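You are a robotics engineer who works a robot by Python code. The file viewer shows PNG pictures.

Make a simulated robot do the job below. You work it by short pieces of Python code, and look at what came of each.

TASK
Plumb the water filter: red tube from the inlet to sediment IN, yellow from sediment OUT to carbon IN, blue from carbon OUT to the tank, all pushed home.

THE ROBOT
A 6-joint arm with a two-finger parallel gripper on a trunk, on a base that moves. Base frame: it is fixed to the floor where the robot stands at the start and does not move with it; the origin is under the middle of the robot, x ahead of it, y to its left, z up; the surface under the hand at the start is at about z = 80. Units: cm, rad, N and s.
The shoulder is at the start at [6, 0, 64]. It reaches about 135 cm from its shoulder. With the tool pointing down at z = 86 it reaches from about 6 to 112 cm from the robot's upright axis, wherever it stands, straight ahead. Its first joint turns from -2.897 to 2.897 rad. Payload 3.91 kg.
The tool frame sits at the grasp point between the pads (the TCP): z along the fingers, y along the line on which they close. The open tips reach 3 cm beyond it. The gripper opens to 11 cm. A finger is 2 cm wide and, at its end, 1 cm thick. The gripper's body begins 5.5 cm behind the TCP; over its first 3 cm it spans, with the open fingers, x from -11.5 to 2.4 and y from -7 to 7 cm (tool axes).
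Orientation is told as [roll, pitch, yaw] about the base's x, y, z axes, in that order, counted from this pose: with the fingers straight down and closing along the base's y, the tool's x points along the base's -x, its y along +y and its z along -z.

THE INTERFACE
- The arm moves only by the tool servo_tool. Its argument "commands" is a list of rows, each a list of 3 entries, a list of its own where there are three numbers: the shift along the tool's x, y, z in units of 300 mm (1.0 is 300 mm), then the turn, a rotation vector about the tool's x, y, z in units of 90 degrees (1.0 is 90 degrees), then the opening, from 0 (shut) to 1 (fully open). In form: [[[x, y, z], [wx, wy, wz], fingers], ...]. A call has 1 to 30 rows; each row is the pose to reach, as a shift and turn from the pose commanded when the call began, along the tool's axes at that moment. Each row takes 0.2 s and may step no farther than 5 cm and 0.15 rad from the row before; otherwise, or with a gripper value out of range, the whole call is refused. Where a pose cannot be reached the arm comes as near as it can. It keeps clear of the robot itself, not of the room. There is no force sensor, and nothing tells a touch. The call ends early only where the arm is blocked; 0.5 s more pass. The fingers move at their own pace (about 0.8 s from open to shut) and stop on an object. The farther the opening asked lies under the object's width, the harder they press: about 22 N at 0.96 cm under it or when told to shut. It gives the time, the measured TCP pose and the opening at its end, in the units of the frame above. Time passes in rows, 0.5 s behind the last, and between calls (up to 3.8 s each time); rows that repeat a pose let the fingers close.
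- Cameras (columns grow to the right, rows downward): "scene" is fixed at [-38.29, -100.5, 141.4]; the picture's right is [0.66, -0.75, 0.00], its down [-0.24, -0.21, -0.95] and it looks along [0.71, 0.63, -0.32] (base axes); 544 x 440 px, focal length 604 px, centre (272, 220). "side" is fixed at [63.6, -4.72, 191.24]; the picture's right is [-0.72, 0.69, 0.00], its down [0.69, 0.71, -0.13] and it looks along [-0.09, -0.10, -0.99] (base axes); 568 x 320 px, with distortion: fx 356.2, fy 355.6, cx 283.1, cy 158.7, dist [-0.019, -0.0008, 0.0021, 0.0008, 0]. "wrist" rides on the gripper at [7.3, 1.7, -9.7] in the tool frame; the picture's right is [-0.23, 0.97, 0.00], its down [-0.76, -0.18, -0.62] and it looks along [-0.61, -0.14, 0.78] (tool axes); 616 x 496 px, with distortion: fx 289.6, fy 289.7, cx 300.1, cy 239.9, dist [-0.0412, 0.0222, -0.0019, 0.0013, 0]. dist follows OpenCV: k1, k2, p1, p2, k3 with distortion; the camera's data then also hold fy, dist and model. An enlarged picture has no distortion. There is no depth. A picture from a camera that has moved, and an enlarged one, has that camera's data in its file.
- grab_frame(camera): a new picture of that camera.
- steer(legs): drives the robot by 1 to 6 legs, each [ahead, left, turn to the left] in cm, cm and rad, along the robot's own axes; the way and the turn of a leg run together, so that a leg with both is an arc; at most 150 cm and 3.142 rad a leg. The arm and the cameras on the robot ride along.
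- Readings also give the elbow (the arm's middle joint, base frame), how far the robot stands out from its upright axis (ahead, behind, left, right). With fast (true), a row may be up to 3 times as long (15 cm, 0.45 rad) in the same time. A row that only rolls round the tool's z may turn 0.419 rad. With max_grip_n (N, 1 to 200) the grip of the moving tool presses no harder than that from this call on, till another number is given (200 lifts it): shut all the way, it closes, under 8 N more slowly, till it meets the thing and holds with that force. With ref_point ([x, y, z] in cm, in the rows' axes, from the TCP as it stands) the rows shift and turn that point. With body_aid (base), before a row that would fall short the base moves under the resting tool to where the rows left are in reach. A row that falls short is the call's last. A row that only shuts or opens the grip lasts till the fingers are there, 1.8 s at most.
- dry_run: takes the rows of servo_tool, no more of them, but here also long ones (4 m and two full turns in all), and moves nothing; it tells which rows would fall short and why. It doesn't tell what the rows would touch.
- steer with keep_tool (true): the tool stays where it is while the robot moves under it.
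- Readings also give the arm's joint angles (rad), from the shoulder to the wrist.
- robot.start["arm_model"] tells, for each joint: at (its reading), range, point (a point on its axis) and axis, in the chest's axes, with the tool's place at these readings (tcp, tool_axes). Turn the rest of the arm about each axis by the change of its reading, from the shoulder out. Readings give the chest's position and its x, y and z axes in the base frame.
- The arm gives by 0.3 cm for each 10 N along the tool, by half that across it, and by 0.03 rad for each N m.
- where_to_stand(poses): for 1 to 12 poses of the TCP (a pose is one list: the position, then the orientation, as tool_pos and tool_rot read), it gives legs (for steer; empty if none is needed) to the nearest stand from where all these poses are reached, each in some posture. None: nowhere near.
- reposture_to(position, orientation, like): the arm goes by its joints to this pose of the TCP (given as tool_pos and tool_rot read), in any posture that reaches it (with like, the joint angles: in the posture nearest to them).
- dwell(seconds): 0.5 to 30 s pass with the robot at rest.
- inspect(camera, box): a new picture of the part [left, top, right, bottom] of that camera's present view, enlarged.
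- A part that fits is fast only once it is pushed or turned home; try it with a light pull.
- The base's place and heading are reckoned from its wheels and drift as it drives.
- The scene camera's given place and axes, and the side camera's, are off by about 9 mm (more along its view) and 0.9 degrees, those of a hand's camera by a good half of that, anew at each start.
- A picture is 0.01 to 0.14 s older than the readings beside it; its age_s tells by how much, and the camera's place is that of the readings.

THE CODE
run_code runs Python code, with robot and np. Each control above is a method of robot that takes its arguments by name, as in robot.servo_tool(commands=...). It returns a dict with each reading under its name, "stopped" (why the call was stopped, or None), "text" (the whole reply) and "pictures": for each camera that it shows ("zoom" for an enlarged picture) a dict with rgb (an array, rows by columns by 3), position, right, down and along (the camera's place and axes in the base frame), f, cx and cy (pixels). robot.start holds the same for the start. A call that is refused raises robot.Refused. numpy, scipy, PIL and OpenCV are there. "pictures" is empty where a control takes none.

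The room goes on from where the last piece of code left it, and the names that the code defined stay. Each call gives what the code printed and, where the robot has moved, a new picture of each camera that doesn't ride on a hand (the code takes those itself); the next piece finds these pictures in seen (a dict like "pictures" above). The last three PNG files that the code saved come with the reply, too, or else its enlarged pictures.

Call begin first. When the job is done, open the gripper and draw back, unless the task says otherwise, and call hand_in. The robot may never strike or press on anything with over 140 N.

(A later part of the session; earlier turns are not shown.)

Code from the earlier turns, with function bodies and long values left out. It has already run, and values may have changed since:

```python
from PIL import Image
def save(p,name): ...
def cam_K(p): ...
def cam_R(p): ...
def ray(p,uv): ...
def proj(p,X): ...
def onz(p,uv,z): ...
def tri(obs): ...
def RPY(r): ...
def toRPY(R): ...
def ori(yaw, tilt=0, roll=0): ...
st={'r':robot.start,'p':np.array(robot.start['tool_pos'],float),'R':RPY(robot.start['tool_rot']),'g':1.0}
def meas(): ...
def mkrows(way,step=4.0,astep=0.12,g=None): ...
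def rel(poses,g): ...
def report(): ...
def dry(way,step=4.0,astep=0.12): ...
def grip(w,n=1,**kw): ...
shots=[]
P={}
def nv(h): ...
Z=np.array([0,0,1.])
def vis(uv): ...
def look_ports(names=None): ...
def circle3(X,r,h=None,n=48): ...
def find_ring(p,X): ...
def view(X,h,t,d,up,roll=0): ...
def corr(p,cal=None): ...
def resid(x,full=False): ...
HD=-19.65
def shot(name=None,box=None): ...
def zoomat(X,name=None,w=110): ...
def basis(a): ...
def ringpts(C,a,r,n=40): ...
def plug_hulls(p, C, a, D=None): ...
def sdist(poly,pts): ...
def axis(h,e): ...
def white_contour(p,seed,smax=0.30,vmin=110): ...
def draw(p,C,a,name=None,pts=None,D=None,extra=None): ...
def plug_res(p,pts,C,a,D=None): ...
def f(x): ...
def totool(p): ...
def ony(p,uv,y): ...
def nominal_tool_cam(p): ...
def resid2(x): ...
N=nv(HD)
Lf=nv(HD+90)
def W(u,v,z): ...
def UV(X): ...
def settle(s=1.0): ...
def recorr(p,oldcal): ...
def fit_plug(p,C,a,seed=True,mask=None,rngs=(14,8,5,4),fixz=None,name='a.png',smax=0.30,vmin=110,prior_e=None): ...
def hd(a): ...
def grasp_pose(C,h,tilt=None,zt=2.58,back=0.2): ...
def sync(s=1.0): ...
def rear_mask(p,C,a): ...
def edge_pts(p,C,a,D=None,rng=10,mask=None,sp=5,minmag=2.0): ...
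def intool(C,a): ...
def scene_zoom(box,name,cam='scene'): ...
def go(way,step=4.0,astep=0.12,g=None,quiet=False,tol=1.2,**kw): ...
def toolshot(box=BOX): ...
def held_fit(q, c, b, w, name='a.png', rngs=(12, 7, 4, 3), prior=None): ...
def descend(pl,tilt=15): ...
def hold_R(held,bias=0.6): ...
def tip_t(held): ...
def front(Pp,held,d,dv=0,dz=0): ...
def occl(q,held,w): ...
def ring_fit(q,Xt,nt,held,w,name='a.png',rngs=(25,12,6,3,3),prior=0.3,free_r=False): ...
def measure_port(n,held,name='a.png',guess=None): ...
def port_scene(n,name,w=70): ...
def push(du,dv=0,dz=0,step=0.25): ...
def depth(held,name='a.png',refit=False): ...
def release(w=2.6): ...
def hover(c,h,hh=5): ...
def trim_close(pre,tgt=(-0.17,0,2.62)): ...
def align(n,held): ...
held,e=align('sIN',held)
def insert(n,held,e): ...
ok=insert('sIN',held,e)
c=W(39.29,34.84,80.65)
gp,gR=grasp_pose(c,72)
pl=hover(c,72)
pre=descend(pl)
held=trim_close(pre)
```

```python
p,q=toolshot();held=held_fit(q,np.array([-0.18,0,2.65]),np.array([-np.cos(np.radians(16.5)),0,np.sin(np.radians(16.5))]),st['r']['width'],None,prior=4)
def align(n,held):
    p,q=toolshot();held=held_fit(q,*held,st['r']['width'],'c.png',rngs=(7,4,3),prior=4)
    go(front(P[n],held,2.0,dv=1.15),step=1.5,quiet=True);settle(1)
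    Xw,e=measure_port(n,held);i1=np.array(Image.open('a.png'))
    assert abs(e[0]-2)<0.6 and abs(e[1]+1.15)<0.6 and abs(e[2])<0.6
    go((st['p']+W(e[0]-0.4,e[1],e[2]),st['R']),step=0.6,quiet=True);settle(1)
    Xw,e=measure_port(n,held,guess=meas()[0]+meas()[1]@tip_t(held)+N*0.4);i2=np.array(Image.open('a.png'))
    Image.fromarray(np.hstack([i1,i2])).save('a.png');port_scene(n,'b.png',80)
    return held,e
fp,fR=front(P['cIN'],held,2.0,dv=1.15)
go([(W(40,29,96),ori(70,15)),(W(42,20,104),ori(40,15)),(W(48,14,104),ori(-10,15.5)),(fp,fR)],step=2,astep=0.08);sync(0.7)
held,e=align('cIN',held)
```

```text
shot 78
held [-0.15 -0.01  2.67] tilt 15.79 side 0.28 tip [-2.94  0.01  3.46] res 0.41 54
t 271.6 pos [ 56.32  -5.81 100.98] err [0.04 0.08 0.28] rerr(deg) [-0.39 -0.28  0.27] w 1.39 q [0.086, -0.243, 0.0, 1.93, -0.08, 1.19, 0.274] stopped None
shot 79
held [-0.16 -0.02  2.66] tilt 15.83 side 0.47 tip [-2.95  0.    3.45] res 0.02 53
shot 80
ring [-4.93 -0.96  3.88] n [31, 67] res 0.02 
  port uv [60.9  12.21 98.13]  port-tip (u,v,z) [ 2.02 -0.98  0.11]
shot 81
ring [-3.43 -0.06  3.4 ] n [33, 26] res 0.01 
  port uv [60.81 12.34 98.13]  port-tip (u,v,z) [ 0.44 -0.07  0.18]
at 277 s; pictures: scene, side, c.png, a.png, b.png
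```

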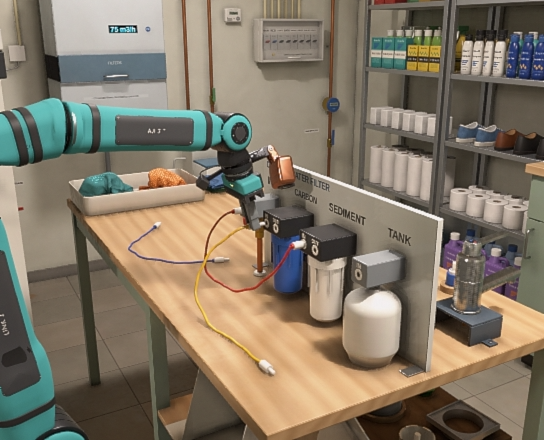

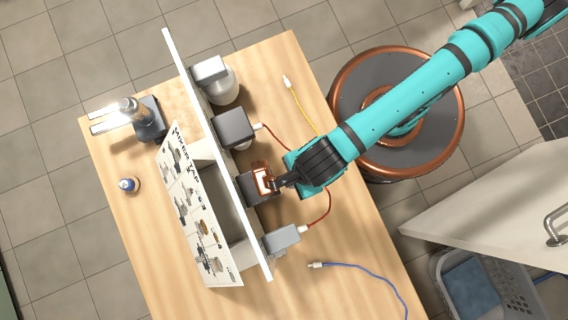

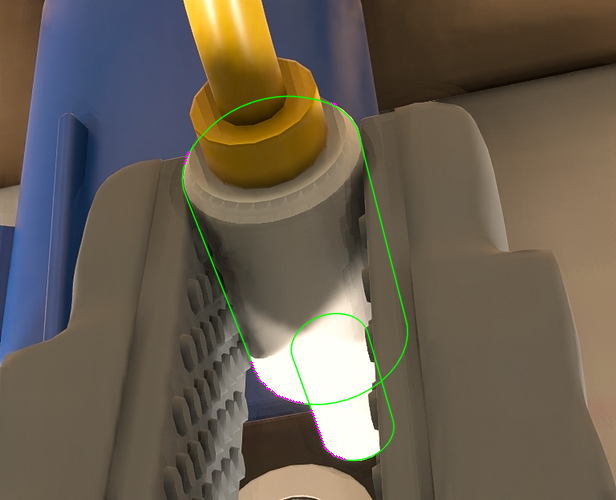

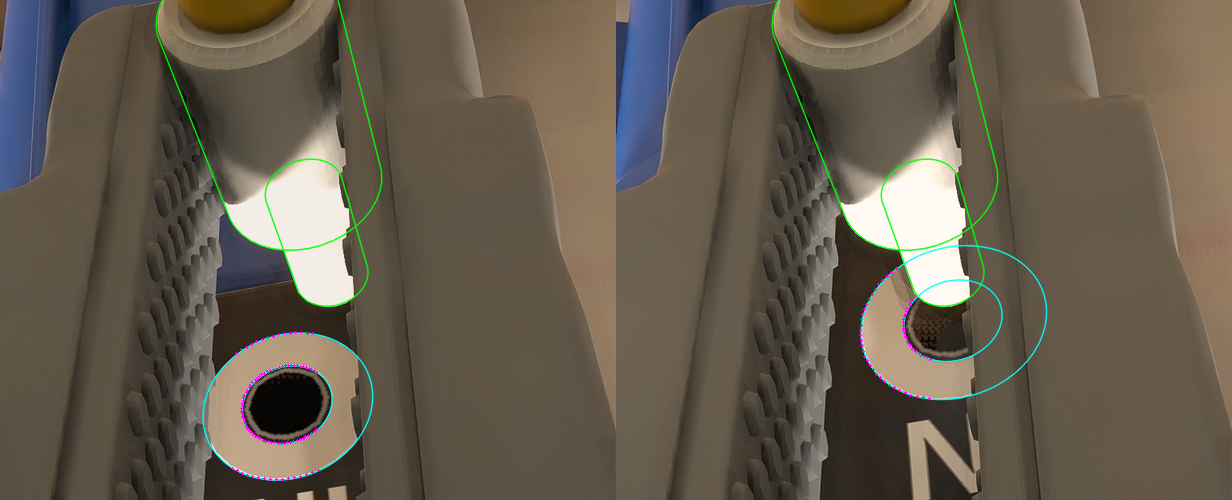

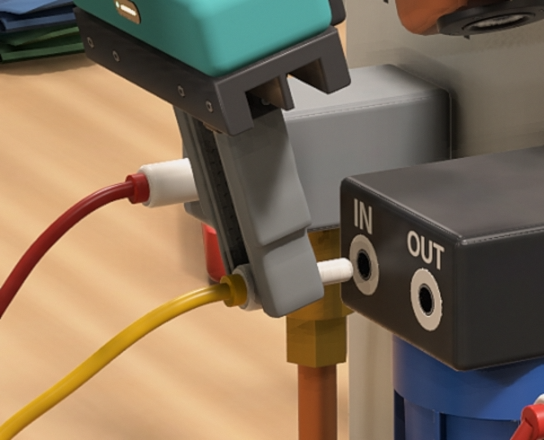

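```python
def fine(n,held,e):
    for it in range(3):
        if abs(e[1])<0.08 and abs(e[2])<0.1: break
        go((st['p']+W(0,e[1]*0.9,e[2]*0.9),st['R']),quiet=True);settle(0.8)
        Xw,e=measure_port(n,held,name='c.png',guess=meas()[0]+meas()[1]@tip_t(held)+N*e[0])
    return e
e=fine('cIN',held,e)
ok=insert('cIN',held,e);print(ok)
```

```text
shot 82
ring [-3.4  -0.04  3.58] n [32, 24] res 0.03 
  port uv [60.8  12.28 98.23]  port-tip (u,v,z) [ 0.46 -0.05  0.  ]
shot 83
  depth 0.39 score 0.58
shot 84
  depth 1.14 score 0.53
shot 85
  depth 1.6 score 0.56
shot 86
  depth 1.61 score 0.57
shot 87
  depth 1.6 score 0.56
shot 88
  depth 1.58 score 0.56
shot 89
  depth 1.62 score 0.56
shot 90
  depth 1.6 score 0.56
cmd/depth [(np.float64(0.6), np.float64(0.39)), (np.float64(1.6), np.float64(1.14)), (np.float64(2.0), np.float64(1.6)), (np.float64(2.3), np.float64(1.61)), (np.float64(1.68), np.float64(1.6)), (np.float64(1.43), np.float64(1.58)), (np.float64(2.18), np.float64(1.62)), (np.float64(1.73), np.float64(1.6))]
True
at 291 s; pictures: scene, side, c.png, a.png, b.png
```

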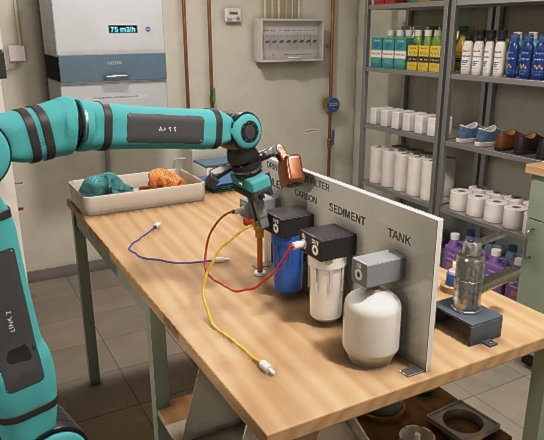

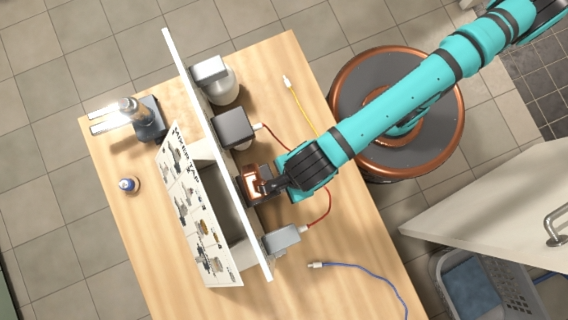

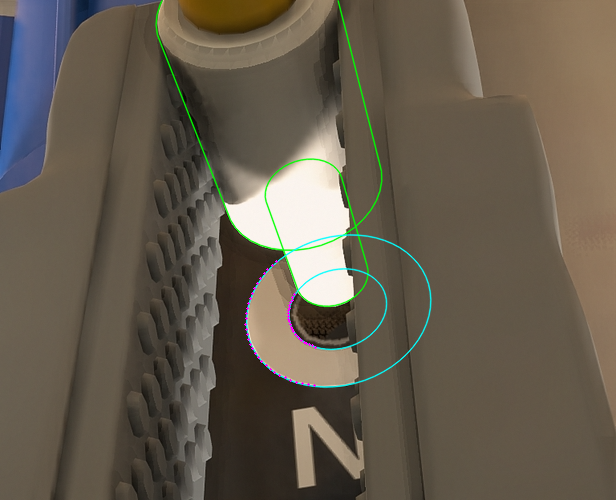

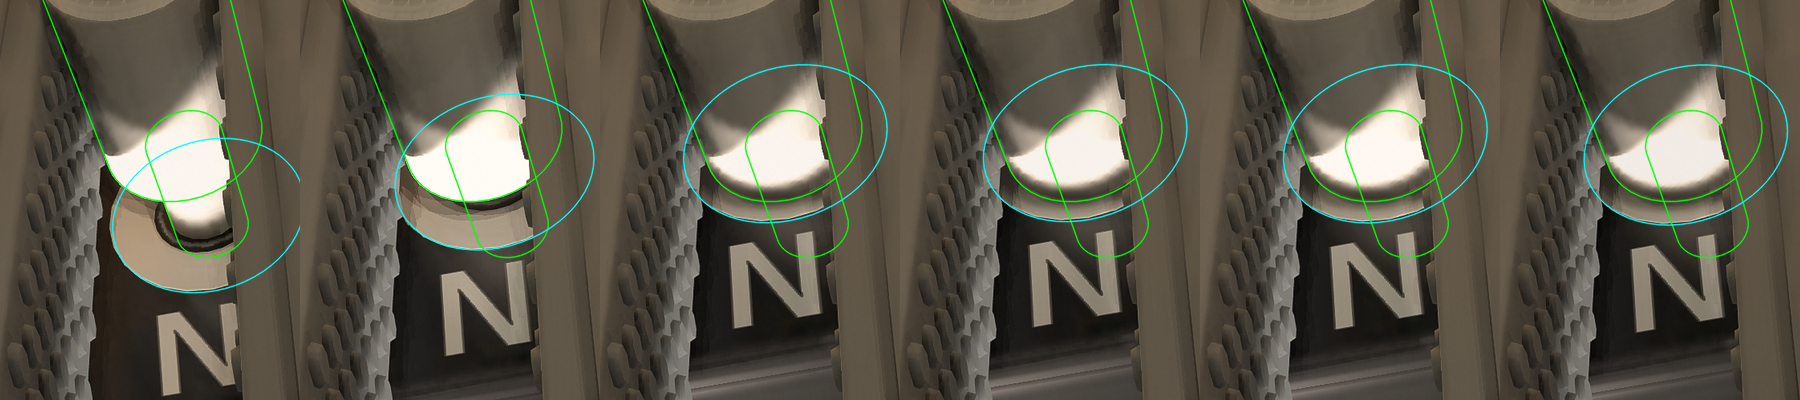

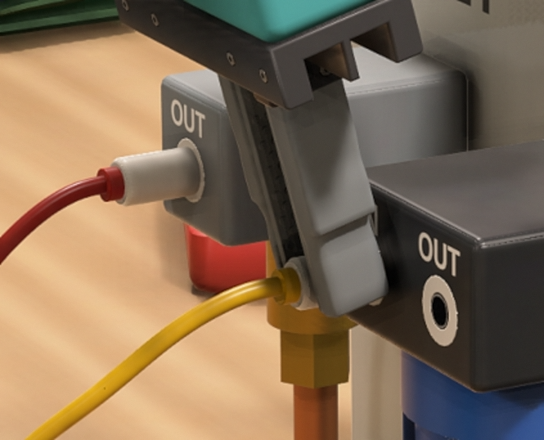

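```python
release()
zoomat(P['cIN']-N*1.3,'c.png',120)
c=W(44.4,-18.45,80.65);gp,gR=grasp_pose(c,-103)
go([(W(48,10,112),ori(HD,15)),(W(45,-15,110),ori(-80,15)),(gp+Z*17,gR)],g=3.6/11);sync(0.5)
p=shot('b.png')
pl=hover(c,-103)
```

```text
t 292.0 pos [ 59.59  -8.1  100.75] err [ 0.09  0.08 -0.2 ] rerr(deg) [ 0.24  0.33 -0.26] w 2.57 q [0.129, -0.182, 0.0, 1.88, -0.058, 1.189, 0.234] stopped None
shot 91
t 298.4 pos [ 35.9  -31.63  99.87] err [ 0.09 -0.17 -0.27] rerr(deg) [-0.06 -0.21  0.16] w 3.58 q [0.709, -0.319, 0.0, 2.009, -0.236, 1.332, 1.131] stopped None
shot 92
shot 93
plug [ 35.84 -31.42  80.58] uv [ 44.32 -17.54  80.58] head/elev [-106.48   -1.13] res 0.02 146
at 301 s; pictures: scene, side, c.png, b.png, a.png
```

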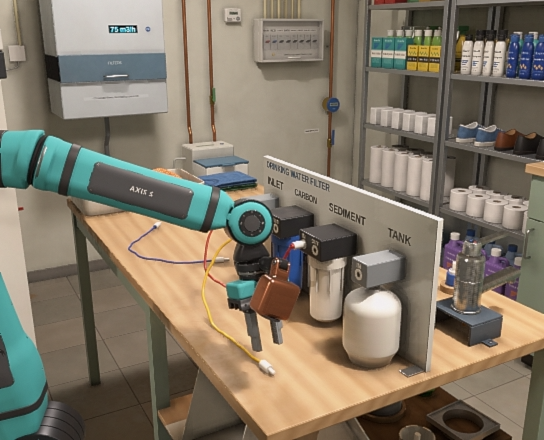

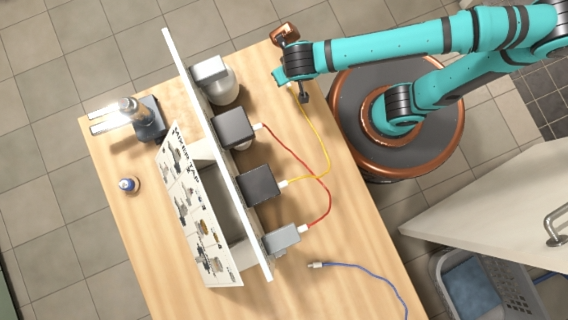

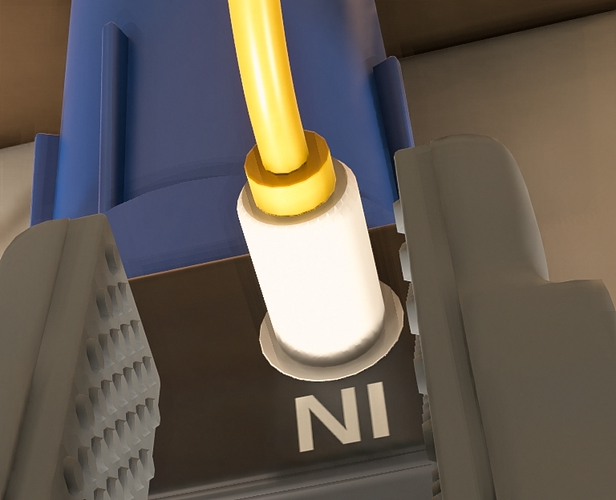

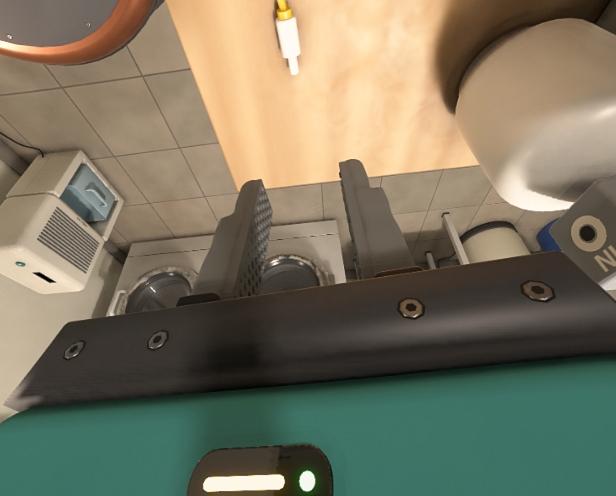

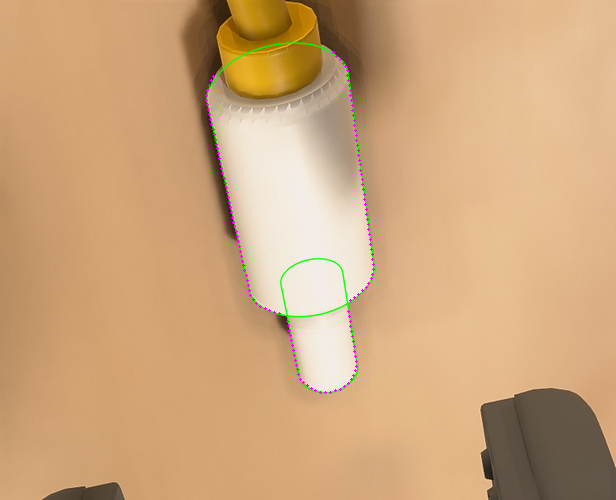

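```python
def trim_close(pre,tgt=(-0.17,0,2.62)):
    for it in range(2):
        e=pre[0]-np.array(tgt)
        if abs(e[0])<0.08 and abs(e[1])<0.08 and abs(e[2])<0.05: break
        d=st['R']@e; d[2]=max(d[2],-0.2 if it==0 else -0.08)
        go((st['p']+d,st['R']),quiet=True);settle(0.5)
        p,q=toolshot();pre=held_fit(q,pre[0]-st['R'].T@d,pre[1],st['r']['width'],'a.png',rngs=(20,10,5,3))
    grip(0,2)
    go((st['p']+Z*4,st['R']),step=1.5,quiet=True);settle(0.5)
    p,q=toolshot();b=pre[1]*[1,0,1];b/=np.linalg.norm(b)
    return held_fit(q,pre[0]*[1,0,1],b,st['r']['width'],'b.png',prior=4)
pre=descend(pl);held=trim_close(pre)
assert 1.25<st['r']['width']<1.55
fp,fR=front(P['sOUT'],held,2.0,dv=0)
go([(W(45,-16,94),ori(-95,15)),(W(46,-13,101),ori(-65,15)),(W(49,-10,101.5),ori(HD,15.5)),(fp,fR)],step=2,astep=0.08);sync(0.7)
held,e=align('sOUT',held)
```

```text
shot 94
plug [ 35.81 -31.5   80.62] uv [ 44.31 -17.63  80.62] head/elev [-106.53   -1.58] res 0.05 141
in tool [-0.14 -0.04  2.67] axis [-0.96 -0.    0.29] tilt 16.59 side -0.18
shot 95
held [-0.07  0.08  2.71] tilt 16.62 side -0.18 tip [-2.85  0.07  3.54] res 0.02 257
shot 96
held [-0.14 -0.04  2.66] tilt 16.56 side -0.22 tip [-2.93 -0.05  3.49] res 0.03 254
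t 306.5 pos [ 36.12 -30.65  83.3 ] err [-0.05  0.02  0.25] rerr(deg) [-0.    0.    0.11] w 1.37 q [0.679, -0.26, 0.0, 2.278, -0.281, 1.04, 1.307] stopped None
shot 97
held [-0.19 -0.01  2.64] tilt 16.63 side -0.04 tip [-2.97 -0.02  3.47] res 0.19 52
t 313.5 pos [ 48.83 -26.63 100.49] err [ 0.02 -0.01 -0.15] rerr(deg) [ 0.14  0.24 -0.16] w 1.37 q [0.583, -0.248, 0.0, 1.943, 0.072, 1.178, -0.255] stopped None
shot 98
held [-0.19 -0.01  2.64] tilt 16.69 side -0.41 tip [-2.97 -0.03  3.47] res 0.12 51
shot 99
ring [-4.79 -1.03  4.11] n [29, 66] res 0.02 
  port uv [60.76 -8.68 98.19]  port-tip (u,v,z) [ 1.93 -0.99 -0.1 ]
shot 100
ring [-3.39 -0.08  3.53] n [33, 24] res 0.02 
  port uv [60.8  -8.6  98.23]  port-tip (u,v,z) [ 0.42 -0.04  0.06]
at 318 s; pictures: scene, side, c.png, a.png, b.png
```

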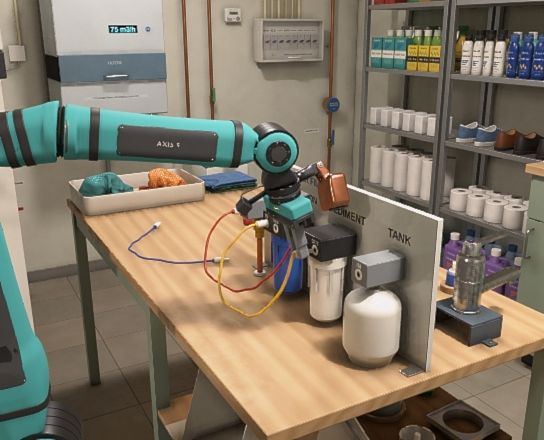

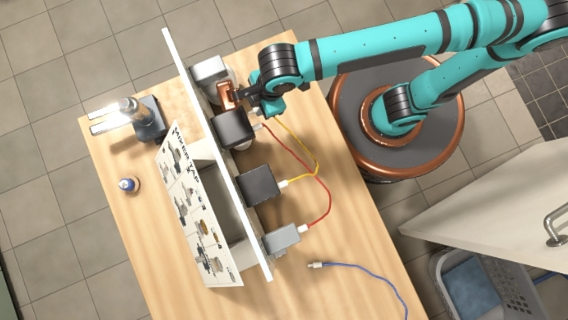

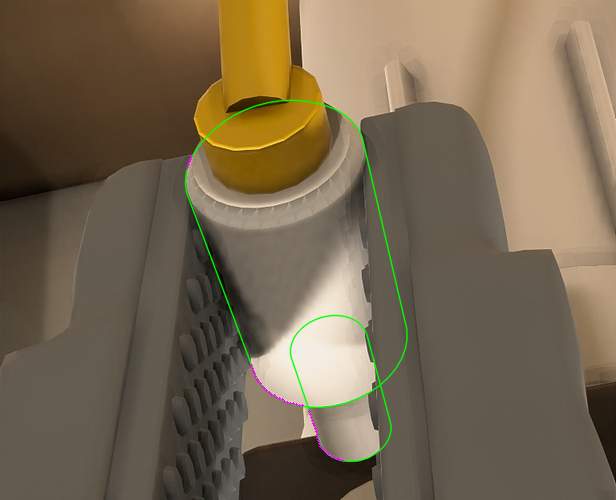

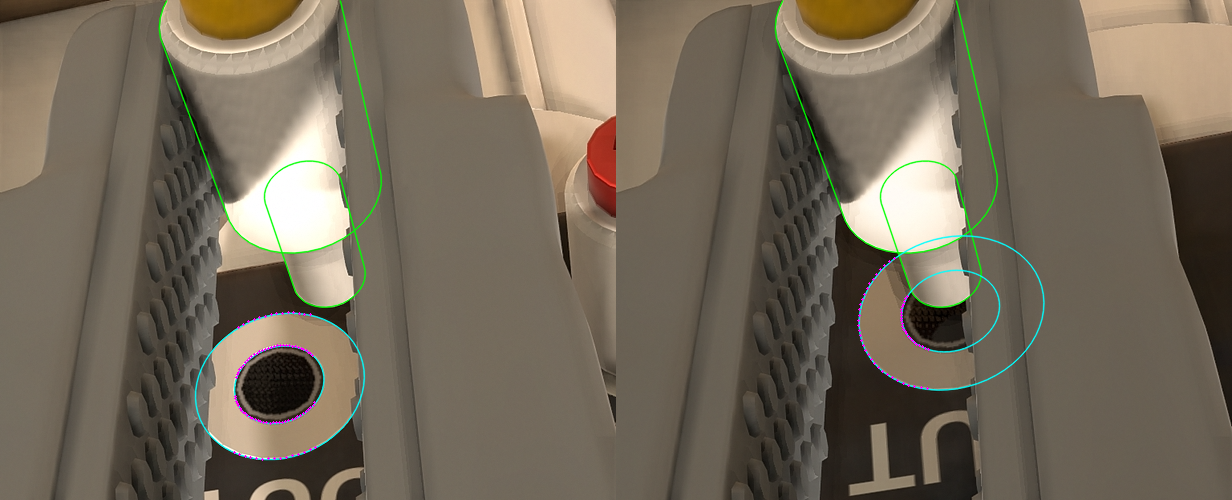

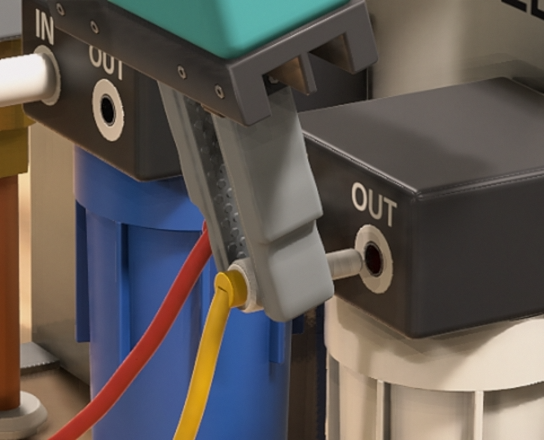

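```python
e=fine('sOUT',held,e)
ok=insert('sOUT',held,e);print(ok)
if ok:
    release();zoomat(P['sOUT']-N*1.3,'c.png',160)
```

```text
shot 101
  depth 0.36 score 0.5
shot 102
  depth 1.06 score 0.54
shot 103
  depth 1.52 score 0.55
shot 104
  depth 1.61 score 0.55
shot 105
  depth 1.59 score 0.56
shot 106
  depth 1.56 score 0.57
shot 107
  depth 1.61 score 0.56
shot 108
  depth 1.59 score 0.56
cmd/depth [(np.float64(0.6), np.float64(0.36)), (np.float64(1.6), np.float64(1.06)), (np.float64(2.0), np.float64(1.52)), (np.float64(2.3), np.float64(1.61)), (np.float64(1.68), np.float64(1.59)), (np.float64(1.43), np.float64(1.56)), (np.float64(2.18), np.float64(1.61)), (np.float64(1.73), np.float64(1.59))]
True
t 332.2 pos [ 52.3  -27.69 100.67] err [-0.02  0.03  0.08] rerr(deg) [ 0.24 -0.15  0.13] w 2.58 q [0.565, -0.19, 0.0, 1.892, 0.072, 1.164, -0.243] stopped None
shot 109
at 335 s; pictures: scene, side, a.png, b.png, c.png
```

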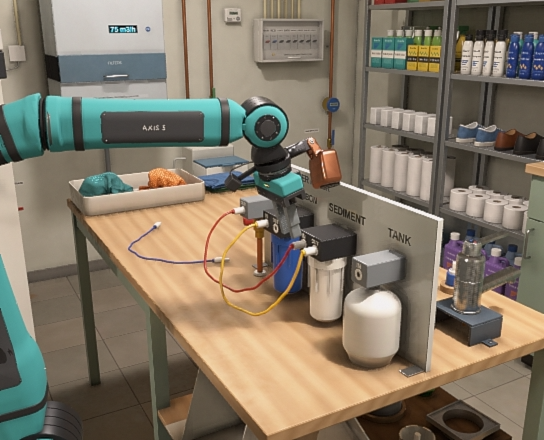

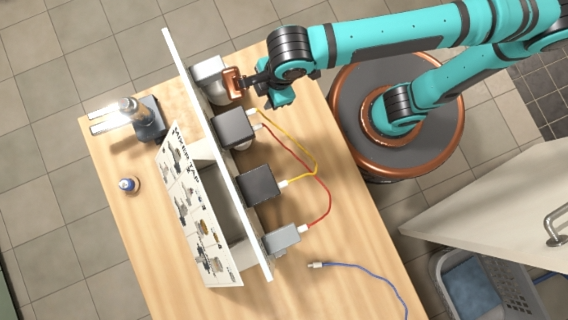

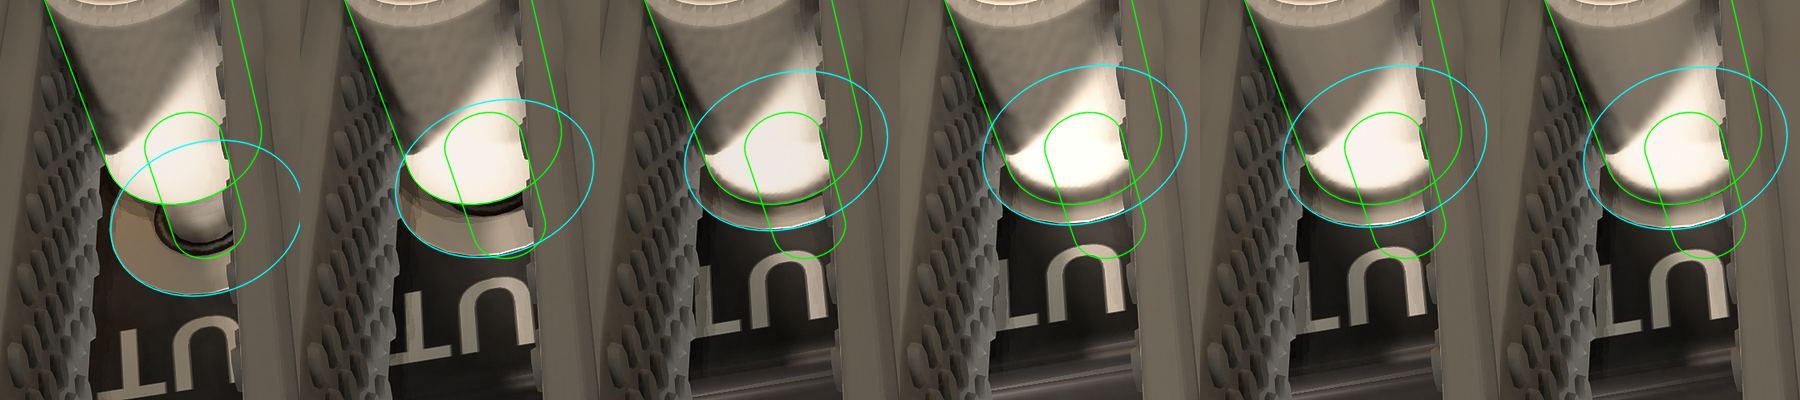

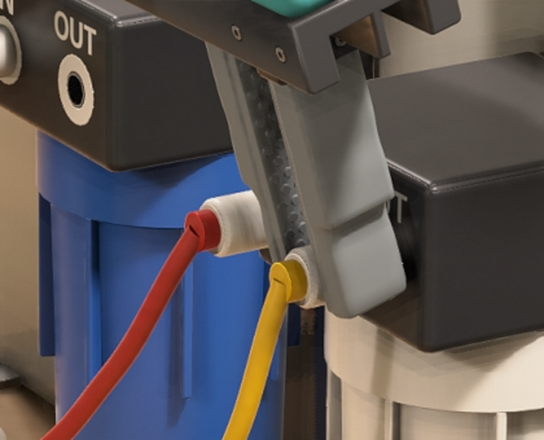

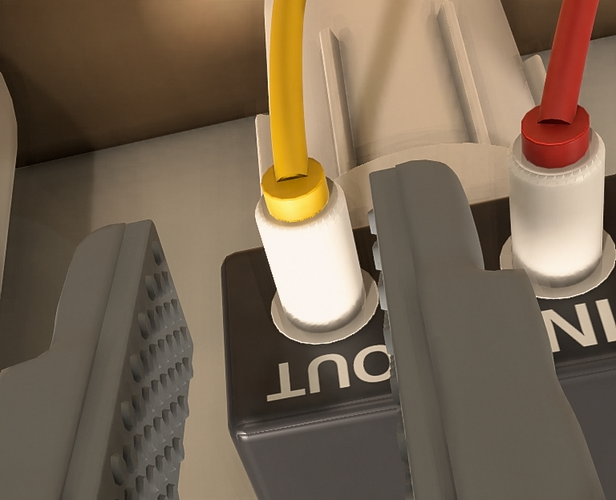

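```python
c=onz(shots[21],(298,95),80.65);h=hd(onz(shots[21],(293,126),80.65)-c);print(UV(c),h)
gp,gR=grasp_pose(c,h)
go([(W(48,-5,114),ori(HD,15)),(W(50,45,114),ori(30,15)),(gp+Z*14,gR)],g=3.6/11);sync(0.5)
p=shot('c.png')
pl=hover(c,h)
```

```text
[54.51 76.17 80.65] 29.82709803090049
t 341.3 pos [76.35 53.24 96.73] err [ 0.16  0.27 -0.41] rerr(deg) [-0.29 -0.38 -0.04] w 3.55 q [-0.658, 0.401, 0.0, 1.248, -0.044, 1.227, 0.147] stopped None
shot 110
shot 111
plug [76.82 53.35 80.55] uv [54.41 76.08 80.55] head/elev [27.86 -1.21] res 0.03 132
at 344 s; pictures: scene, side, c.png, a.png
```

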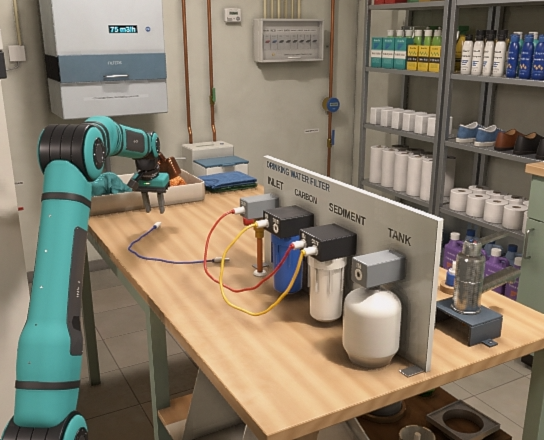

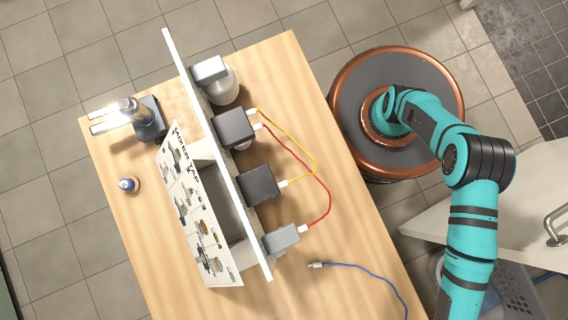

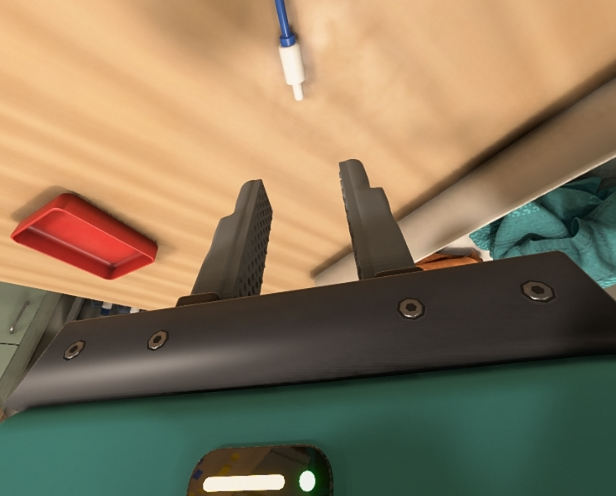

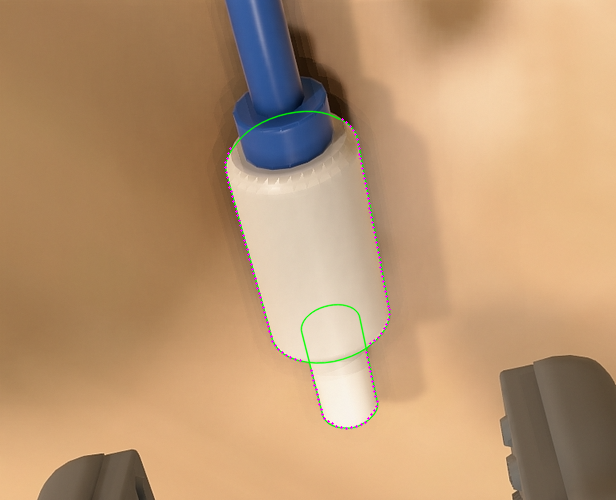

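```python
pre=descend(pl);held=trim_close(pre)
assert 1.25<st['r']['width']<1.55
way1=[(W(54,67,103),ori(28,20)),(W(55,56,121),ori(20,28)),(W(54,49,139),ori(10,36))]
way2=[(W(46,38,140),ori(5,40)),(W(45,10,140),ori(-20,40)),(W(48,-24,138),ori(-25,40))]
dry(way1);dry(way1+way2)
```

```text
shot 112
plug [76.84 53.39 80.54] uv [54.41 76.12 80.54] head/elev [27.94 -1.62] res 0.01 141
in tool [-0.19  0.12  2.69] axis [-0.96 -0.    0.28] tilt 16.35 side -0.09
shot 113
held [-0.21  0.18  2.67] tilt 16.36 side -0.09 tip [-3.    0.17  3.49] res 0.03 254
shot 114
held [-0.24 -0.03  2.7 ] tilt 16.33 side -0.12 tip [-3.03 -0.03  3.52] res 0.07 253
shot 115
held [-0.16 -0.05  2.66] tilt 16.32 side -0.12 tip [-2.95 -0.06  3.48] res 0.08 255
t 350.0 pos [76.05 53.04 83.28] err [-0.13 -0.03  0.29] rerr(deg) [-0.06 -0.48 -0.02] w 1.38 q [-0.66, 0.426, 0.0, 1.463, -0.058, 0.99, 0.194] stopped None
shot 116
held [-0.17 -0.01  2.66] tilt 16.45 side -0.12 tip [-2.95 -0.02  3.48] res 0.41 52
every row is in reach
every row is in reach
at 352 s; pictures: scene, side, a.png, b.png
```

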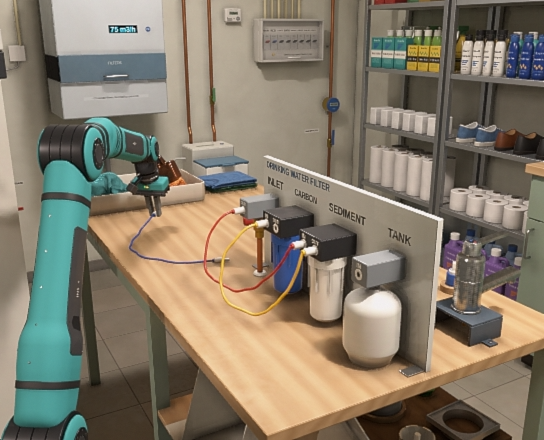

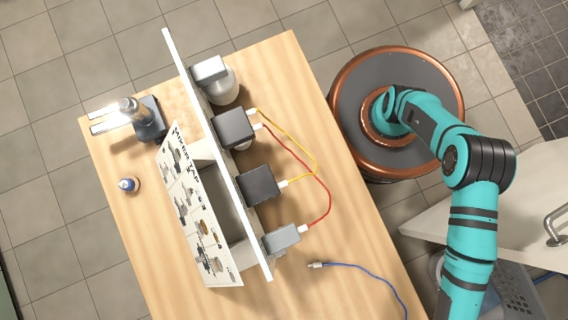

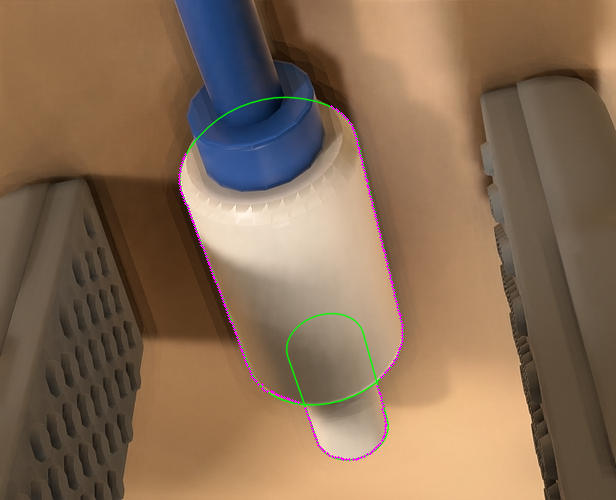

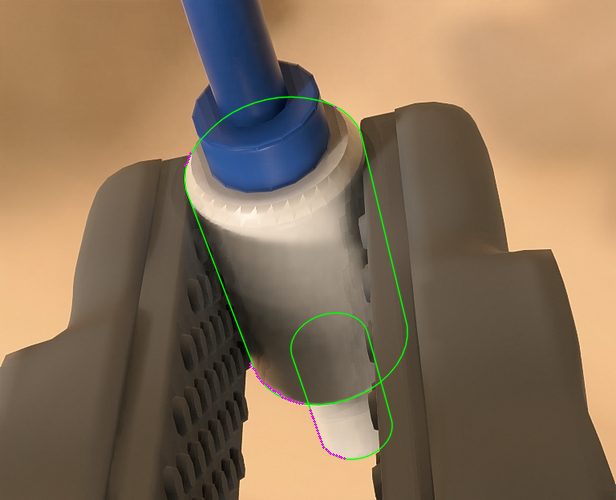

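```python
go(way1,step=1.8);go((W(44,40,140),ori(5,40)),step=1.2);settle(2.5)
scene_zoom([100,0,400,330],'a.png')
```

```text
t 359.9 pos [ 66.98  27.74 139.06] err [-0.35 -0.25  0.06] rerr(deg) [ 0.06 -0.32 -0.15] w 1.38 q [-0.485, 0.112, 0.0, 0.888, -0.185, 1.527, 0.264] stopped None
t 362.8 pos [ 54.29  22.66 140.04] err [-0.6  -0.21  0.04] rerr(deg) [-0.05 -0.46 -0.09] w 1.38 q [-0.555, -0.134, 0.0, 1.159, -0.3, 1.471, 0.398] stopped None
at 365 s; pictures: scene, side, a.png
```

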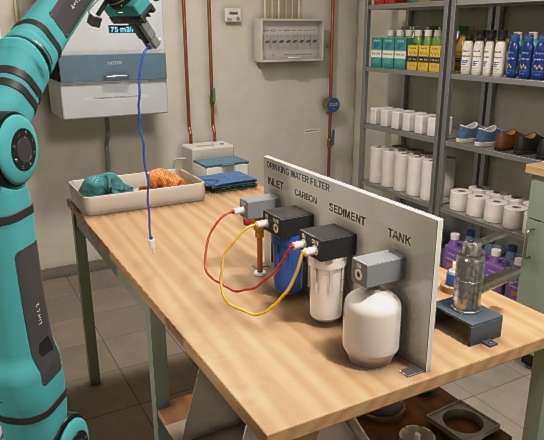

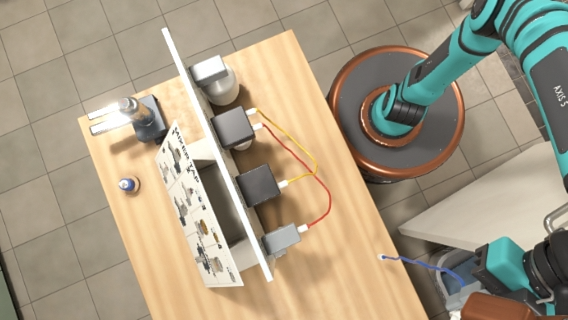

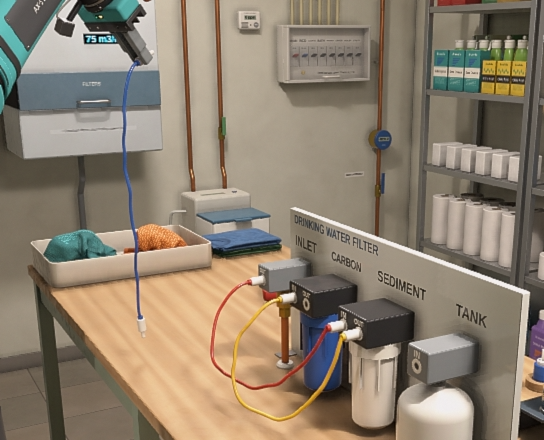

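```python
go([(W(42,10,140),ori(-20,40)),(W(44,-12,140),ori(-20,40)),(W(47,-29,138),ori(-20,40))],step=1.3);settle(3)
scene_zoom([150,150,450,440],'a.png');p=scene_zoom([220,20,360,130],'b.png','side')
```

```text
t 381.8 pos [ 33.86 -43.26 137.72] err [-0.65 -0.14 -0.28] rerr(deg) [-0.13 -0.49 -0.25] w 1.38 q [1.197, -0.155, 0.0, 1.229, 0.508, 1.553, -0.716] stopped None
at 385 s; pictures: scene, side, a.png, b.png
```

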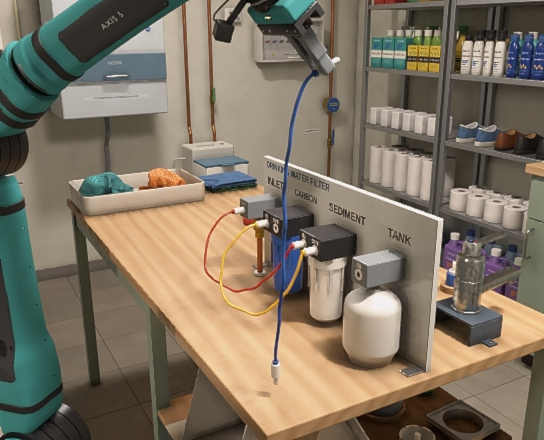

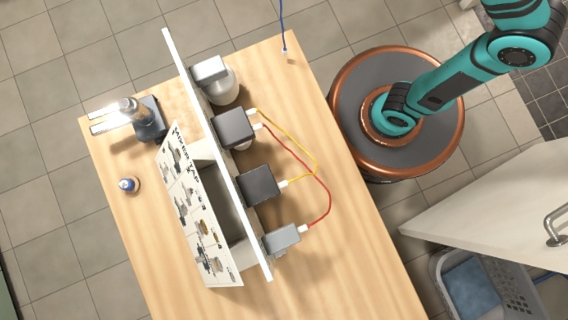

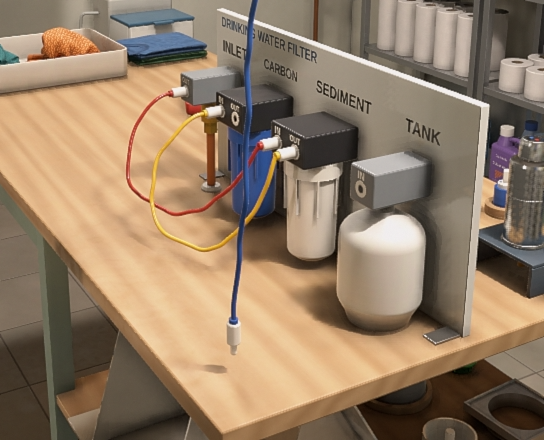

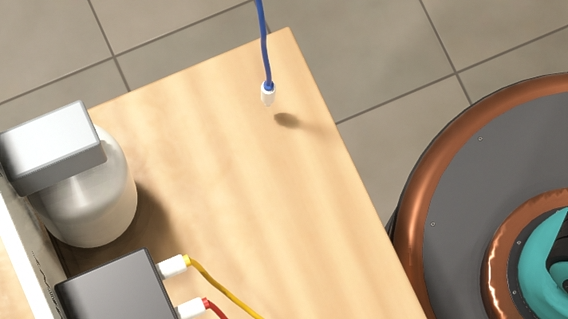

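```python
print(UV(onz(seen['side'],(286,52),84)))
go([(W(50,-28,137),ori(-20,40)),(W(50,-24,134.3),ori(-20,40)),(W(50,-14,133),ori(-15,38)),(W(49,-4,129),ori(-5,34)),(W(48,6,122),ori(5,28)),(W(47,15,113),ori(15,22))],step=1.3);settle(1)
scene_zoom([150,150,450,440],'a.png');p=scene_zoom([220,20,400,200],'b.png','side')
```

```text
[ 40.56 -27.08  84.  ]
t 398.8 pos [ 48.76  -1.79 112.84] err [-0.55 -0.11 -0.16] rerr(deg) [ 0.05 -0.58 -0.26] w 1.38 q [0.106, -0.393, 0.0, 1.84, 0.141, 1.326, -0.374] stopped None
at 400 s; pictures: scene, side, a.png, b.png
```

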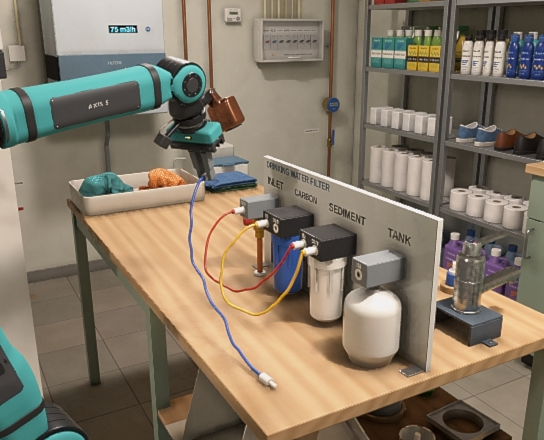

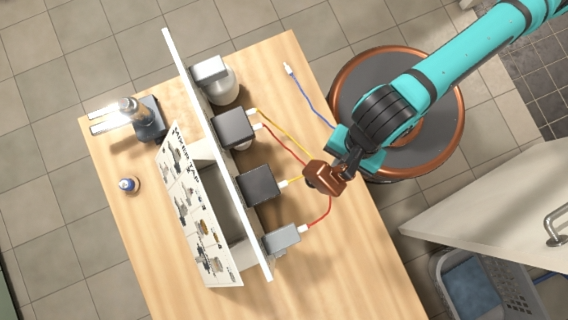

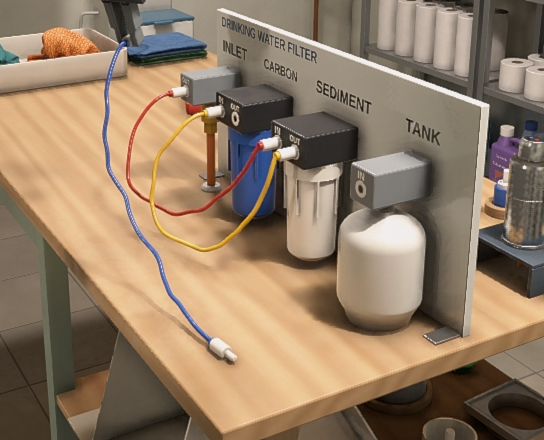

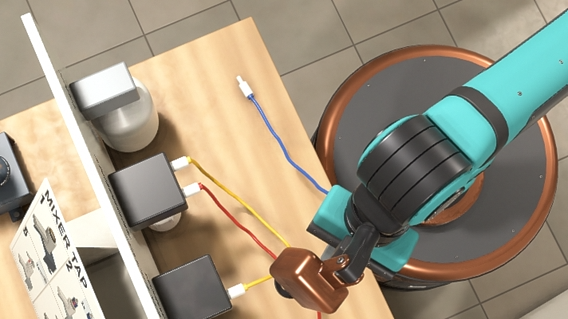

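```python
sync(0.5)
fp,fR=front(P['cOUT'],held,2.0,dv=0)
go([(W(52,8,106),ori(HD,16)),(fp,fR)],step=1.8,astep=0.08);sync(0.7)
held,e=align('cOUT',held)
```

```text
t 403.2 pos [ 54.57 -10.99 100.71] err [0.18 0.06 0.04] rerr(deg) [-0.05  0.18  0.31] w 1.38 q [0.208, -0.262, 0.0, 1.951, -0.038, 1.18, 0.138] stopped None
shot 117
held [-0.17 -0.02  2.66] tilt 16.68 side 0.04 tip [-2.96 -0.02  3.49] res 0.08 52
shot 118
ring [-5.02 -1.09  3.98] n [30, 72] res 0.01 
  port uv [60.71  8.02 98.16]  port-tip (u,v,z) [ 2.12 -1.08  0.09]
shot 119
ring [-3.38  0.07  3.61] n [28, 15] res 0.05 
  port uv [60.84  7.85 98.1 ]  port-tip (u,v,z) [ 0.44  0.09 -0.  ]
at 408 s; pictures: scene, side, c.png, a.png, b.png
```

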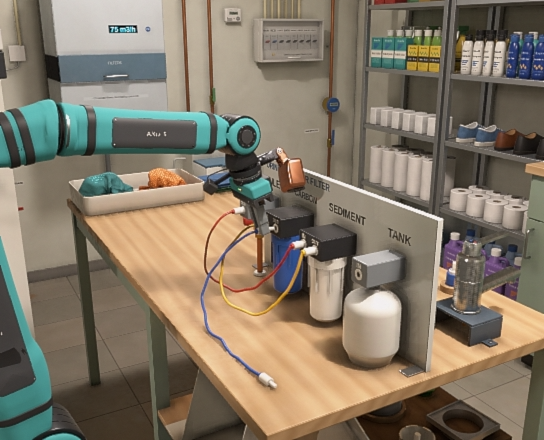

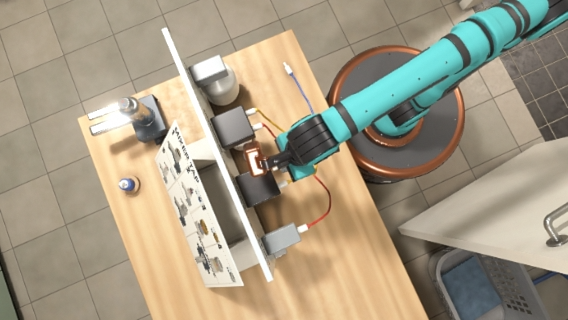

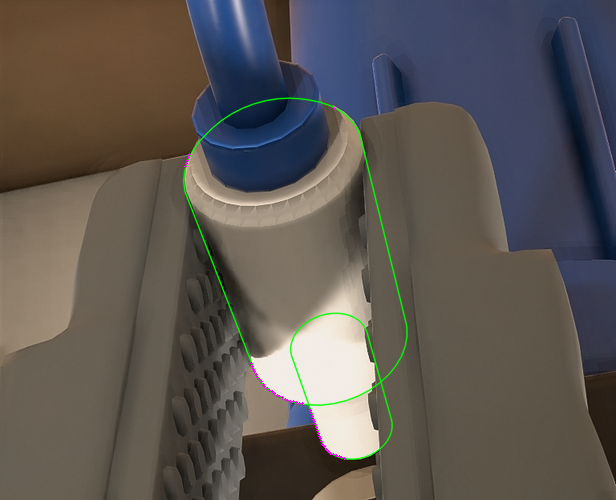

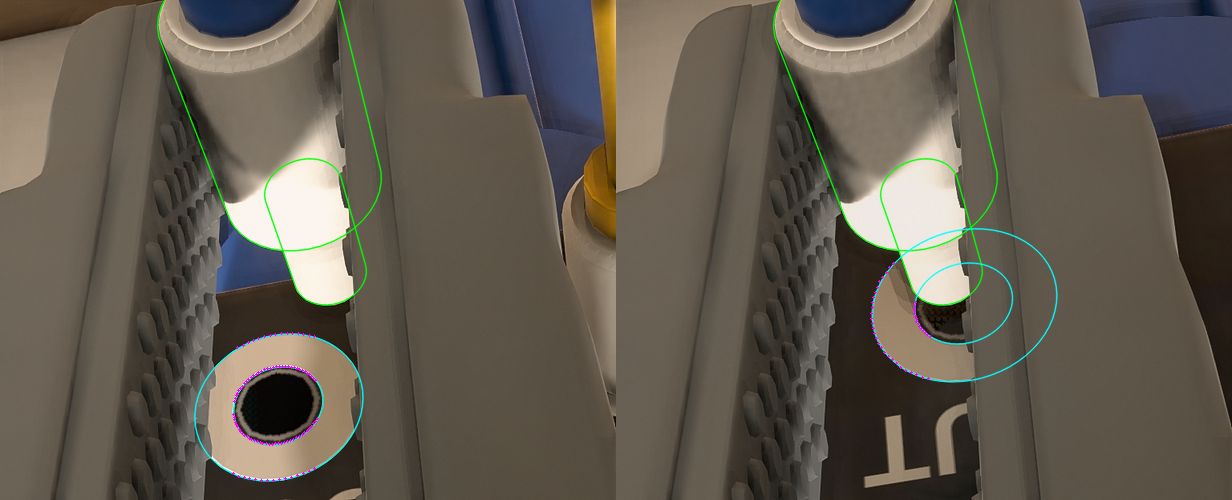

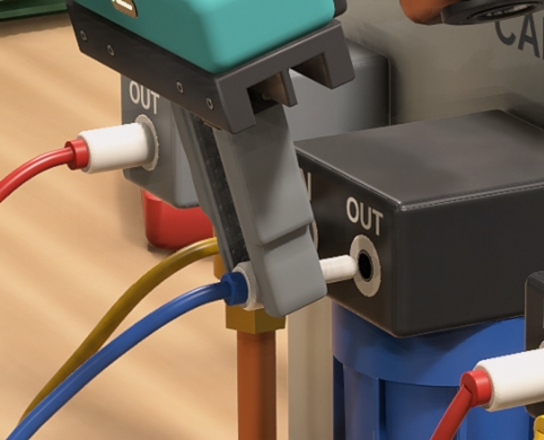

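```python
e=fine('cOUT',held,e)
ok=insert('cOUT',held,e);print(ok)
if ok:
    release();zoomat(P['cOUT']-N*1.3+Lf*1.5,'c.png',170)
```

```text
shot 120
ring [-3.33  0.01  3.67] n [29, 18] res 0.03 
  port uv [60.73  7.87 98.32]  port-tip (u,v,z) [ 0.41  0.03 -0.07]
shot 121
  depth 0.33 score 0.56
not entering [(np.float64(0.6), np.float64(0.33))]
False
at 412 s; pictures: scene, side, c.png, a.png
```

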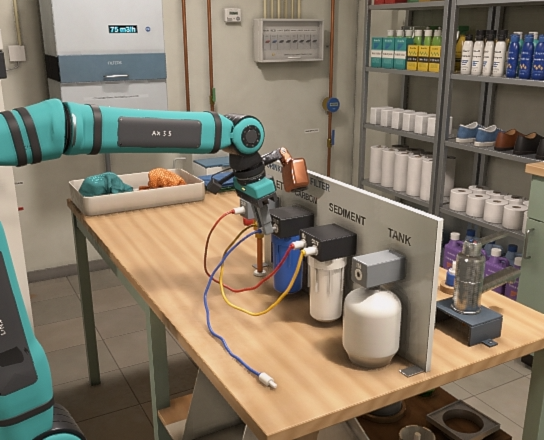

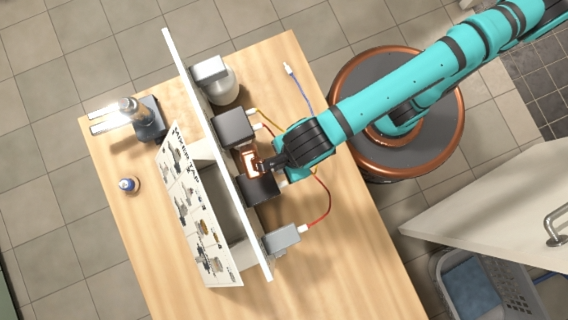

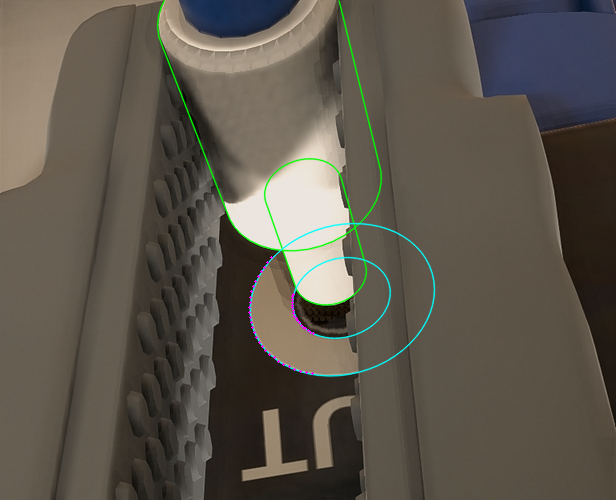

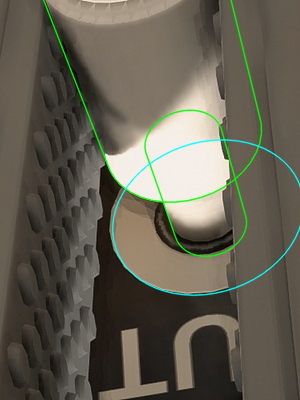

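```python
def finish(n,held):
    ims=[];log=[]
    def stp(du):
        go((st['p']+W(du,0,0),st['R']),step=0.2,quiet=True);settle(0.7)
        st['cmd']+=du;d,o=depth(held,None);ims.append(o[100:,120:420]);log.append((round(float(st['cmd']),2),round(float(d),2)));return d
    def out(msg,ok):
        print(msg,log);Image.fromarray(np.hstack(ims[:6])).save('a.png');port_scene(n,'b.png',70);return ok
    d=stp(0.4)
    if d<0.55: return out('not entering',False)
    d=stp(0.6);d=stp(0.4);d=stp(0.32)
    if d<1.5: return out('not home',False)
    d=stp(-0.62);d=stp(-0.25);ok=d>1.48
    d=stp(0.75);d=stp(-0.45)
    return out('cmd/depth',ok and d>1.5)
ok=finish('cOUT',held);print(ok)
if ok:
    release();zoomat(P['cOUT']-N*1.3+Lf*1.5,'c.png',170)
```

```text
shot 122
  depth 0.73 score 0.55
shot 123
  depth 1.1 score 0.54
shot 124
  depth 1.6 score 0.55
shot 125
  depth 1.63 score 0.56
shot 126
  depth 1.62 score 0.57
shot 127
  depth 1.58 score 0.57
shot 128
  depth 1.63 score 0.56
shot 129
  depth 1.62 score 0.56
cmd/depth [(1.0, 0.73), (1.6, 1.1), (2.0, 1.6), (2.32, 1.63), (1.7, 1.62), (1.45, 1.58), (2.2, 1.63), (1.75, 1.62)]
True
t 424.2 pos [ 57.96 -12.2  100.75] err [-0.13 -0.02  0.05] rerr(deg) [-0.02  0.1  -0.36] w 2.6 q [0.218, -0.202, 0.0, 1.901, -0.038, 1.166, 0.14] stopped None
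shot 130
at 427 s; pictures: scene, side, a.png, b.png, c.png
```

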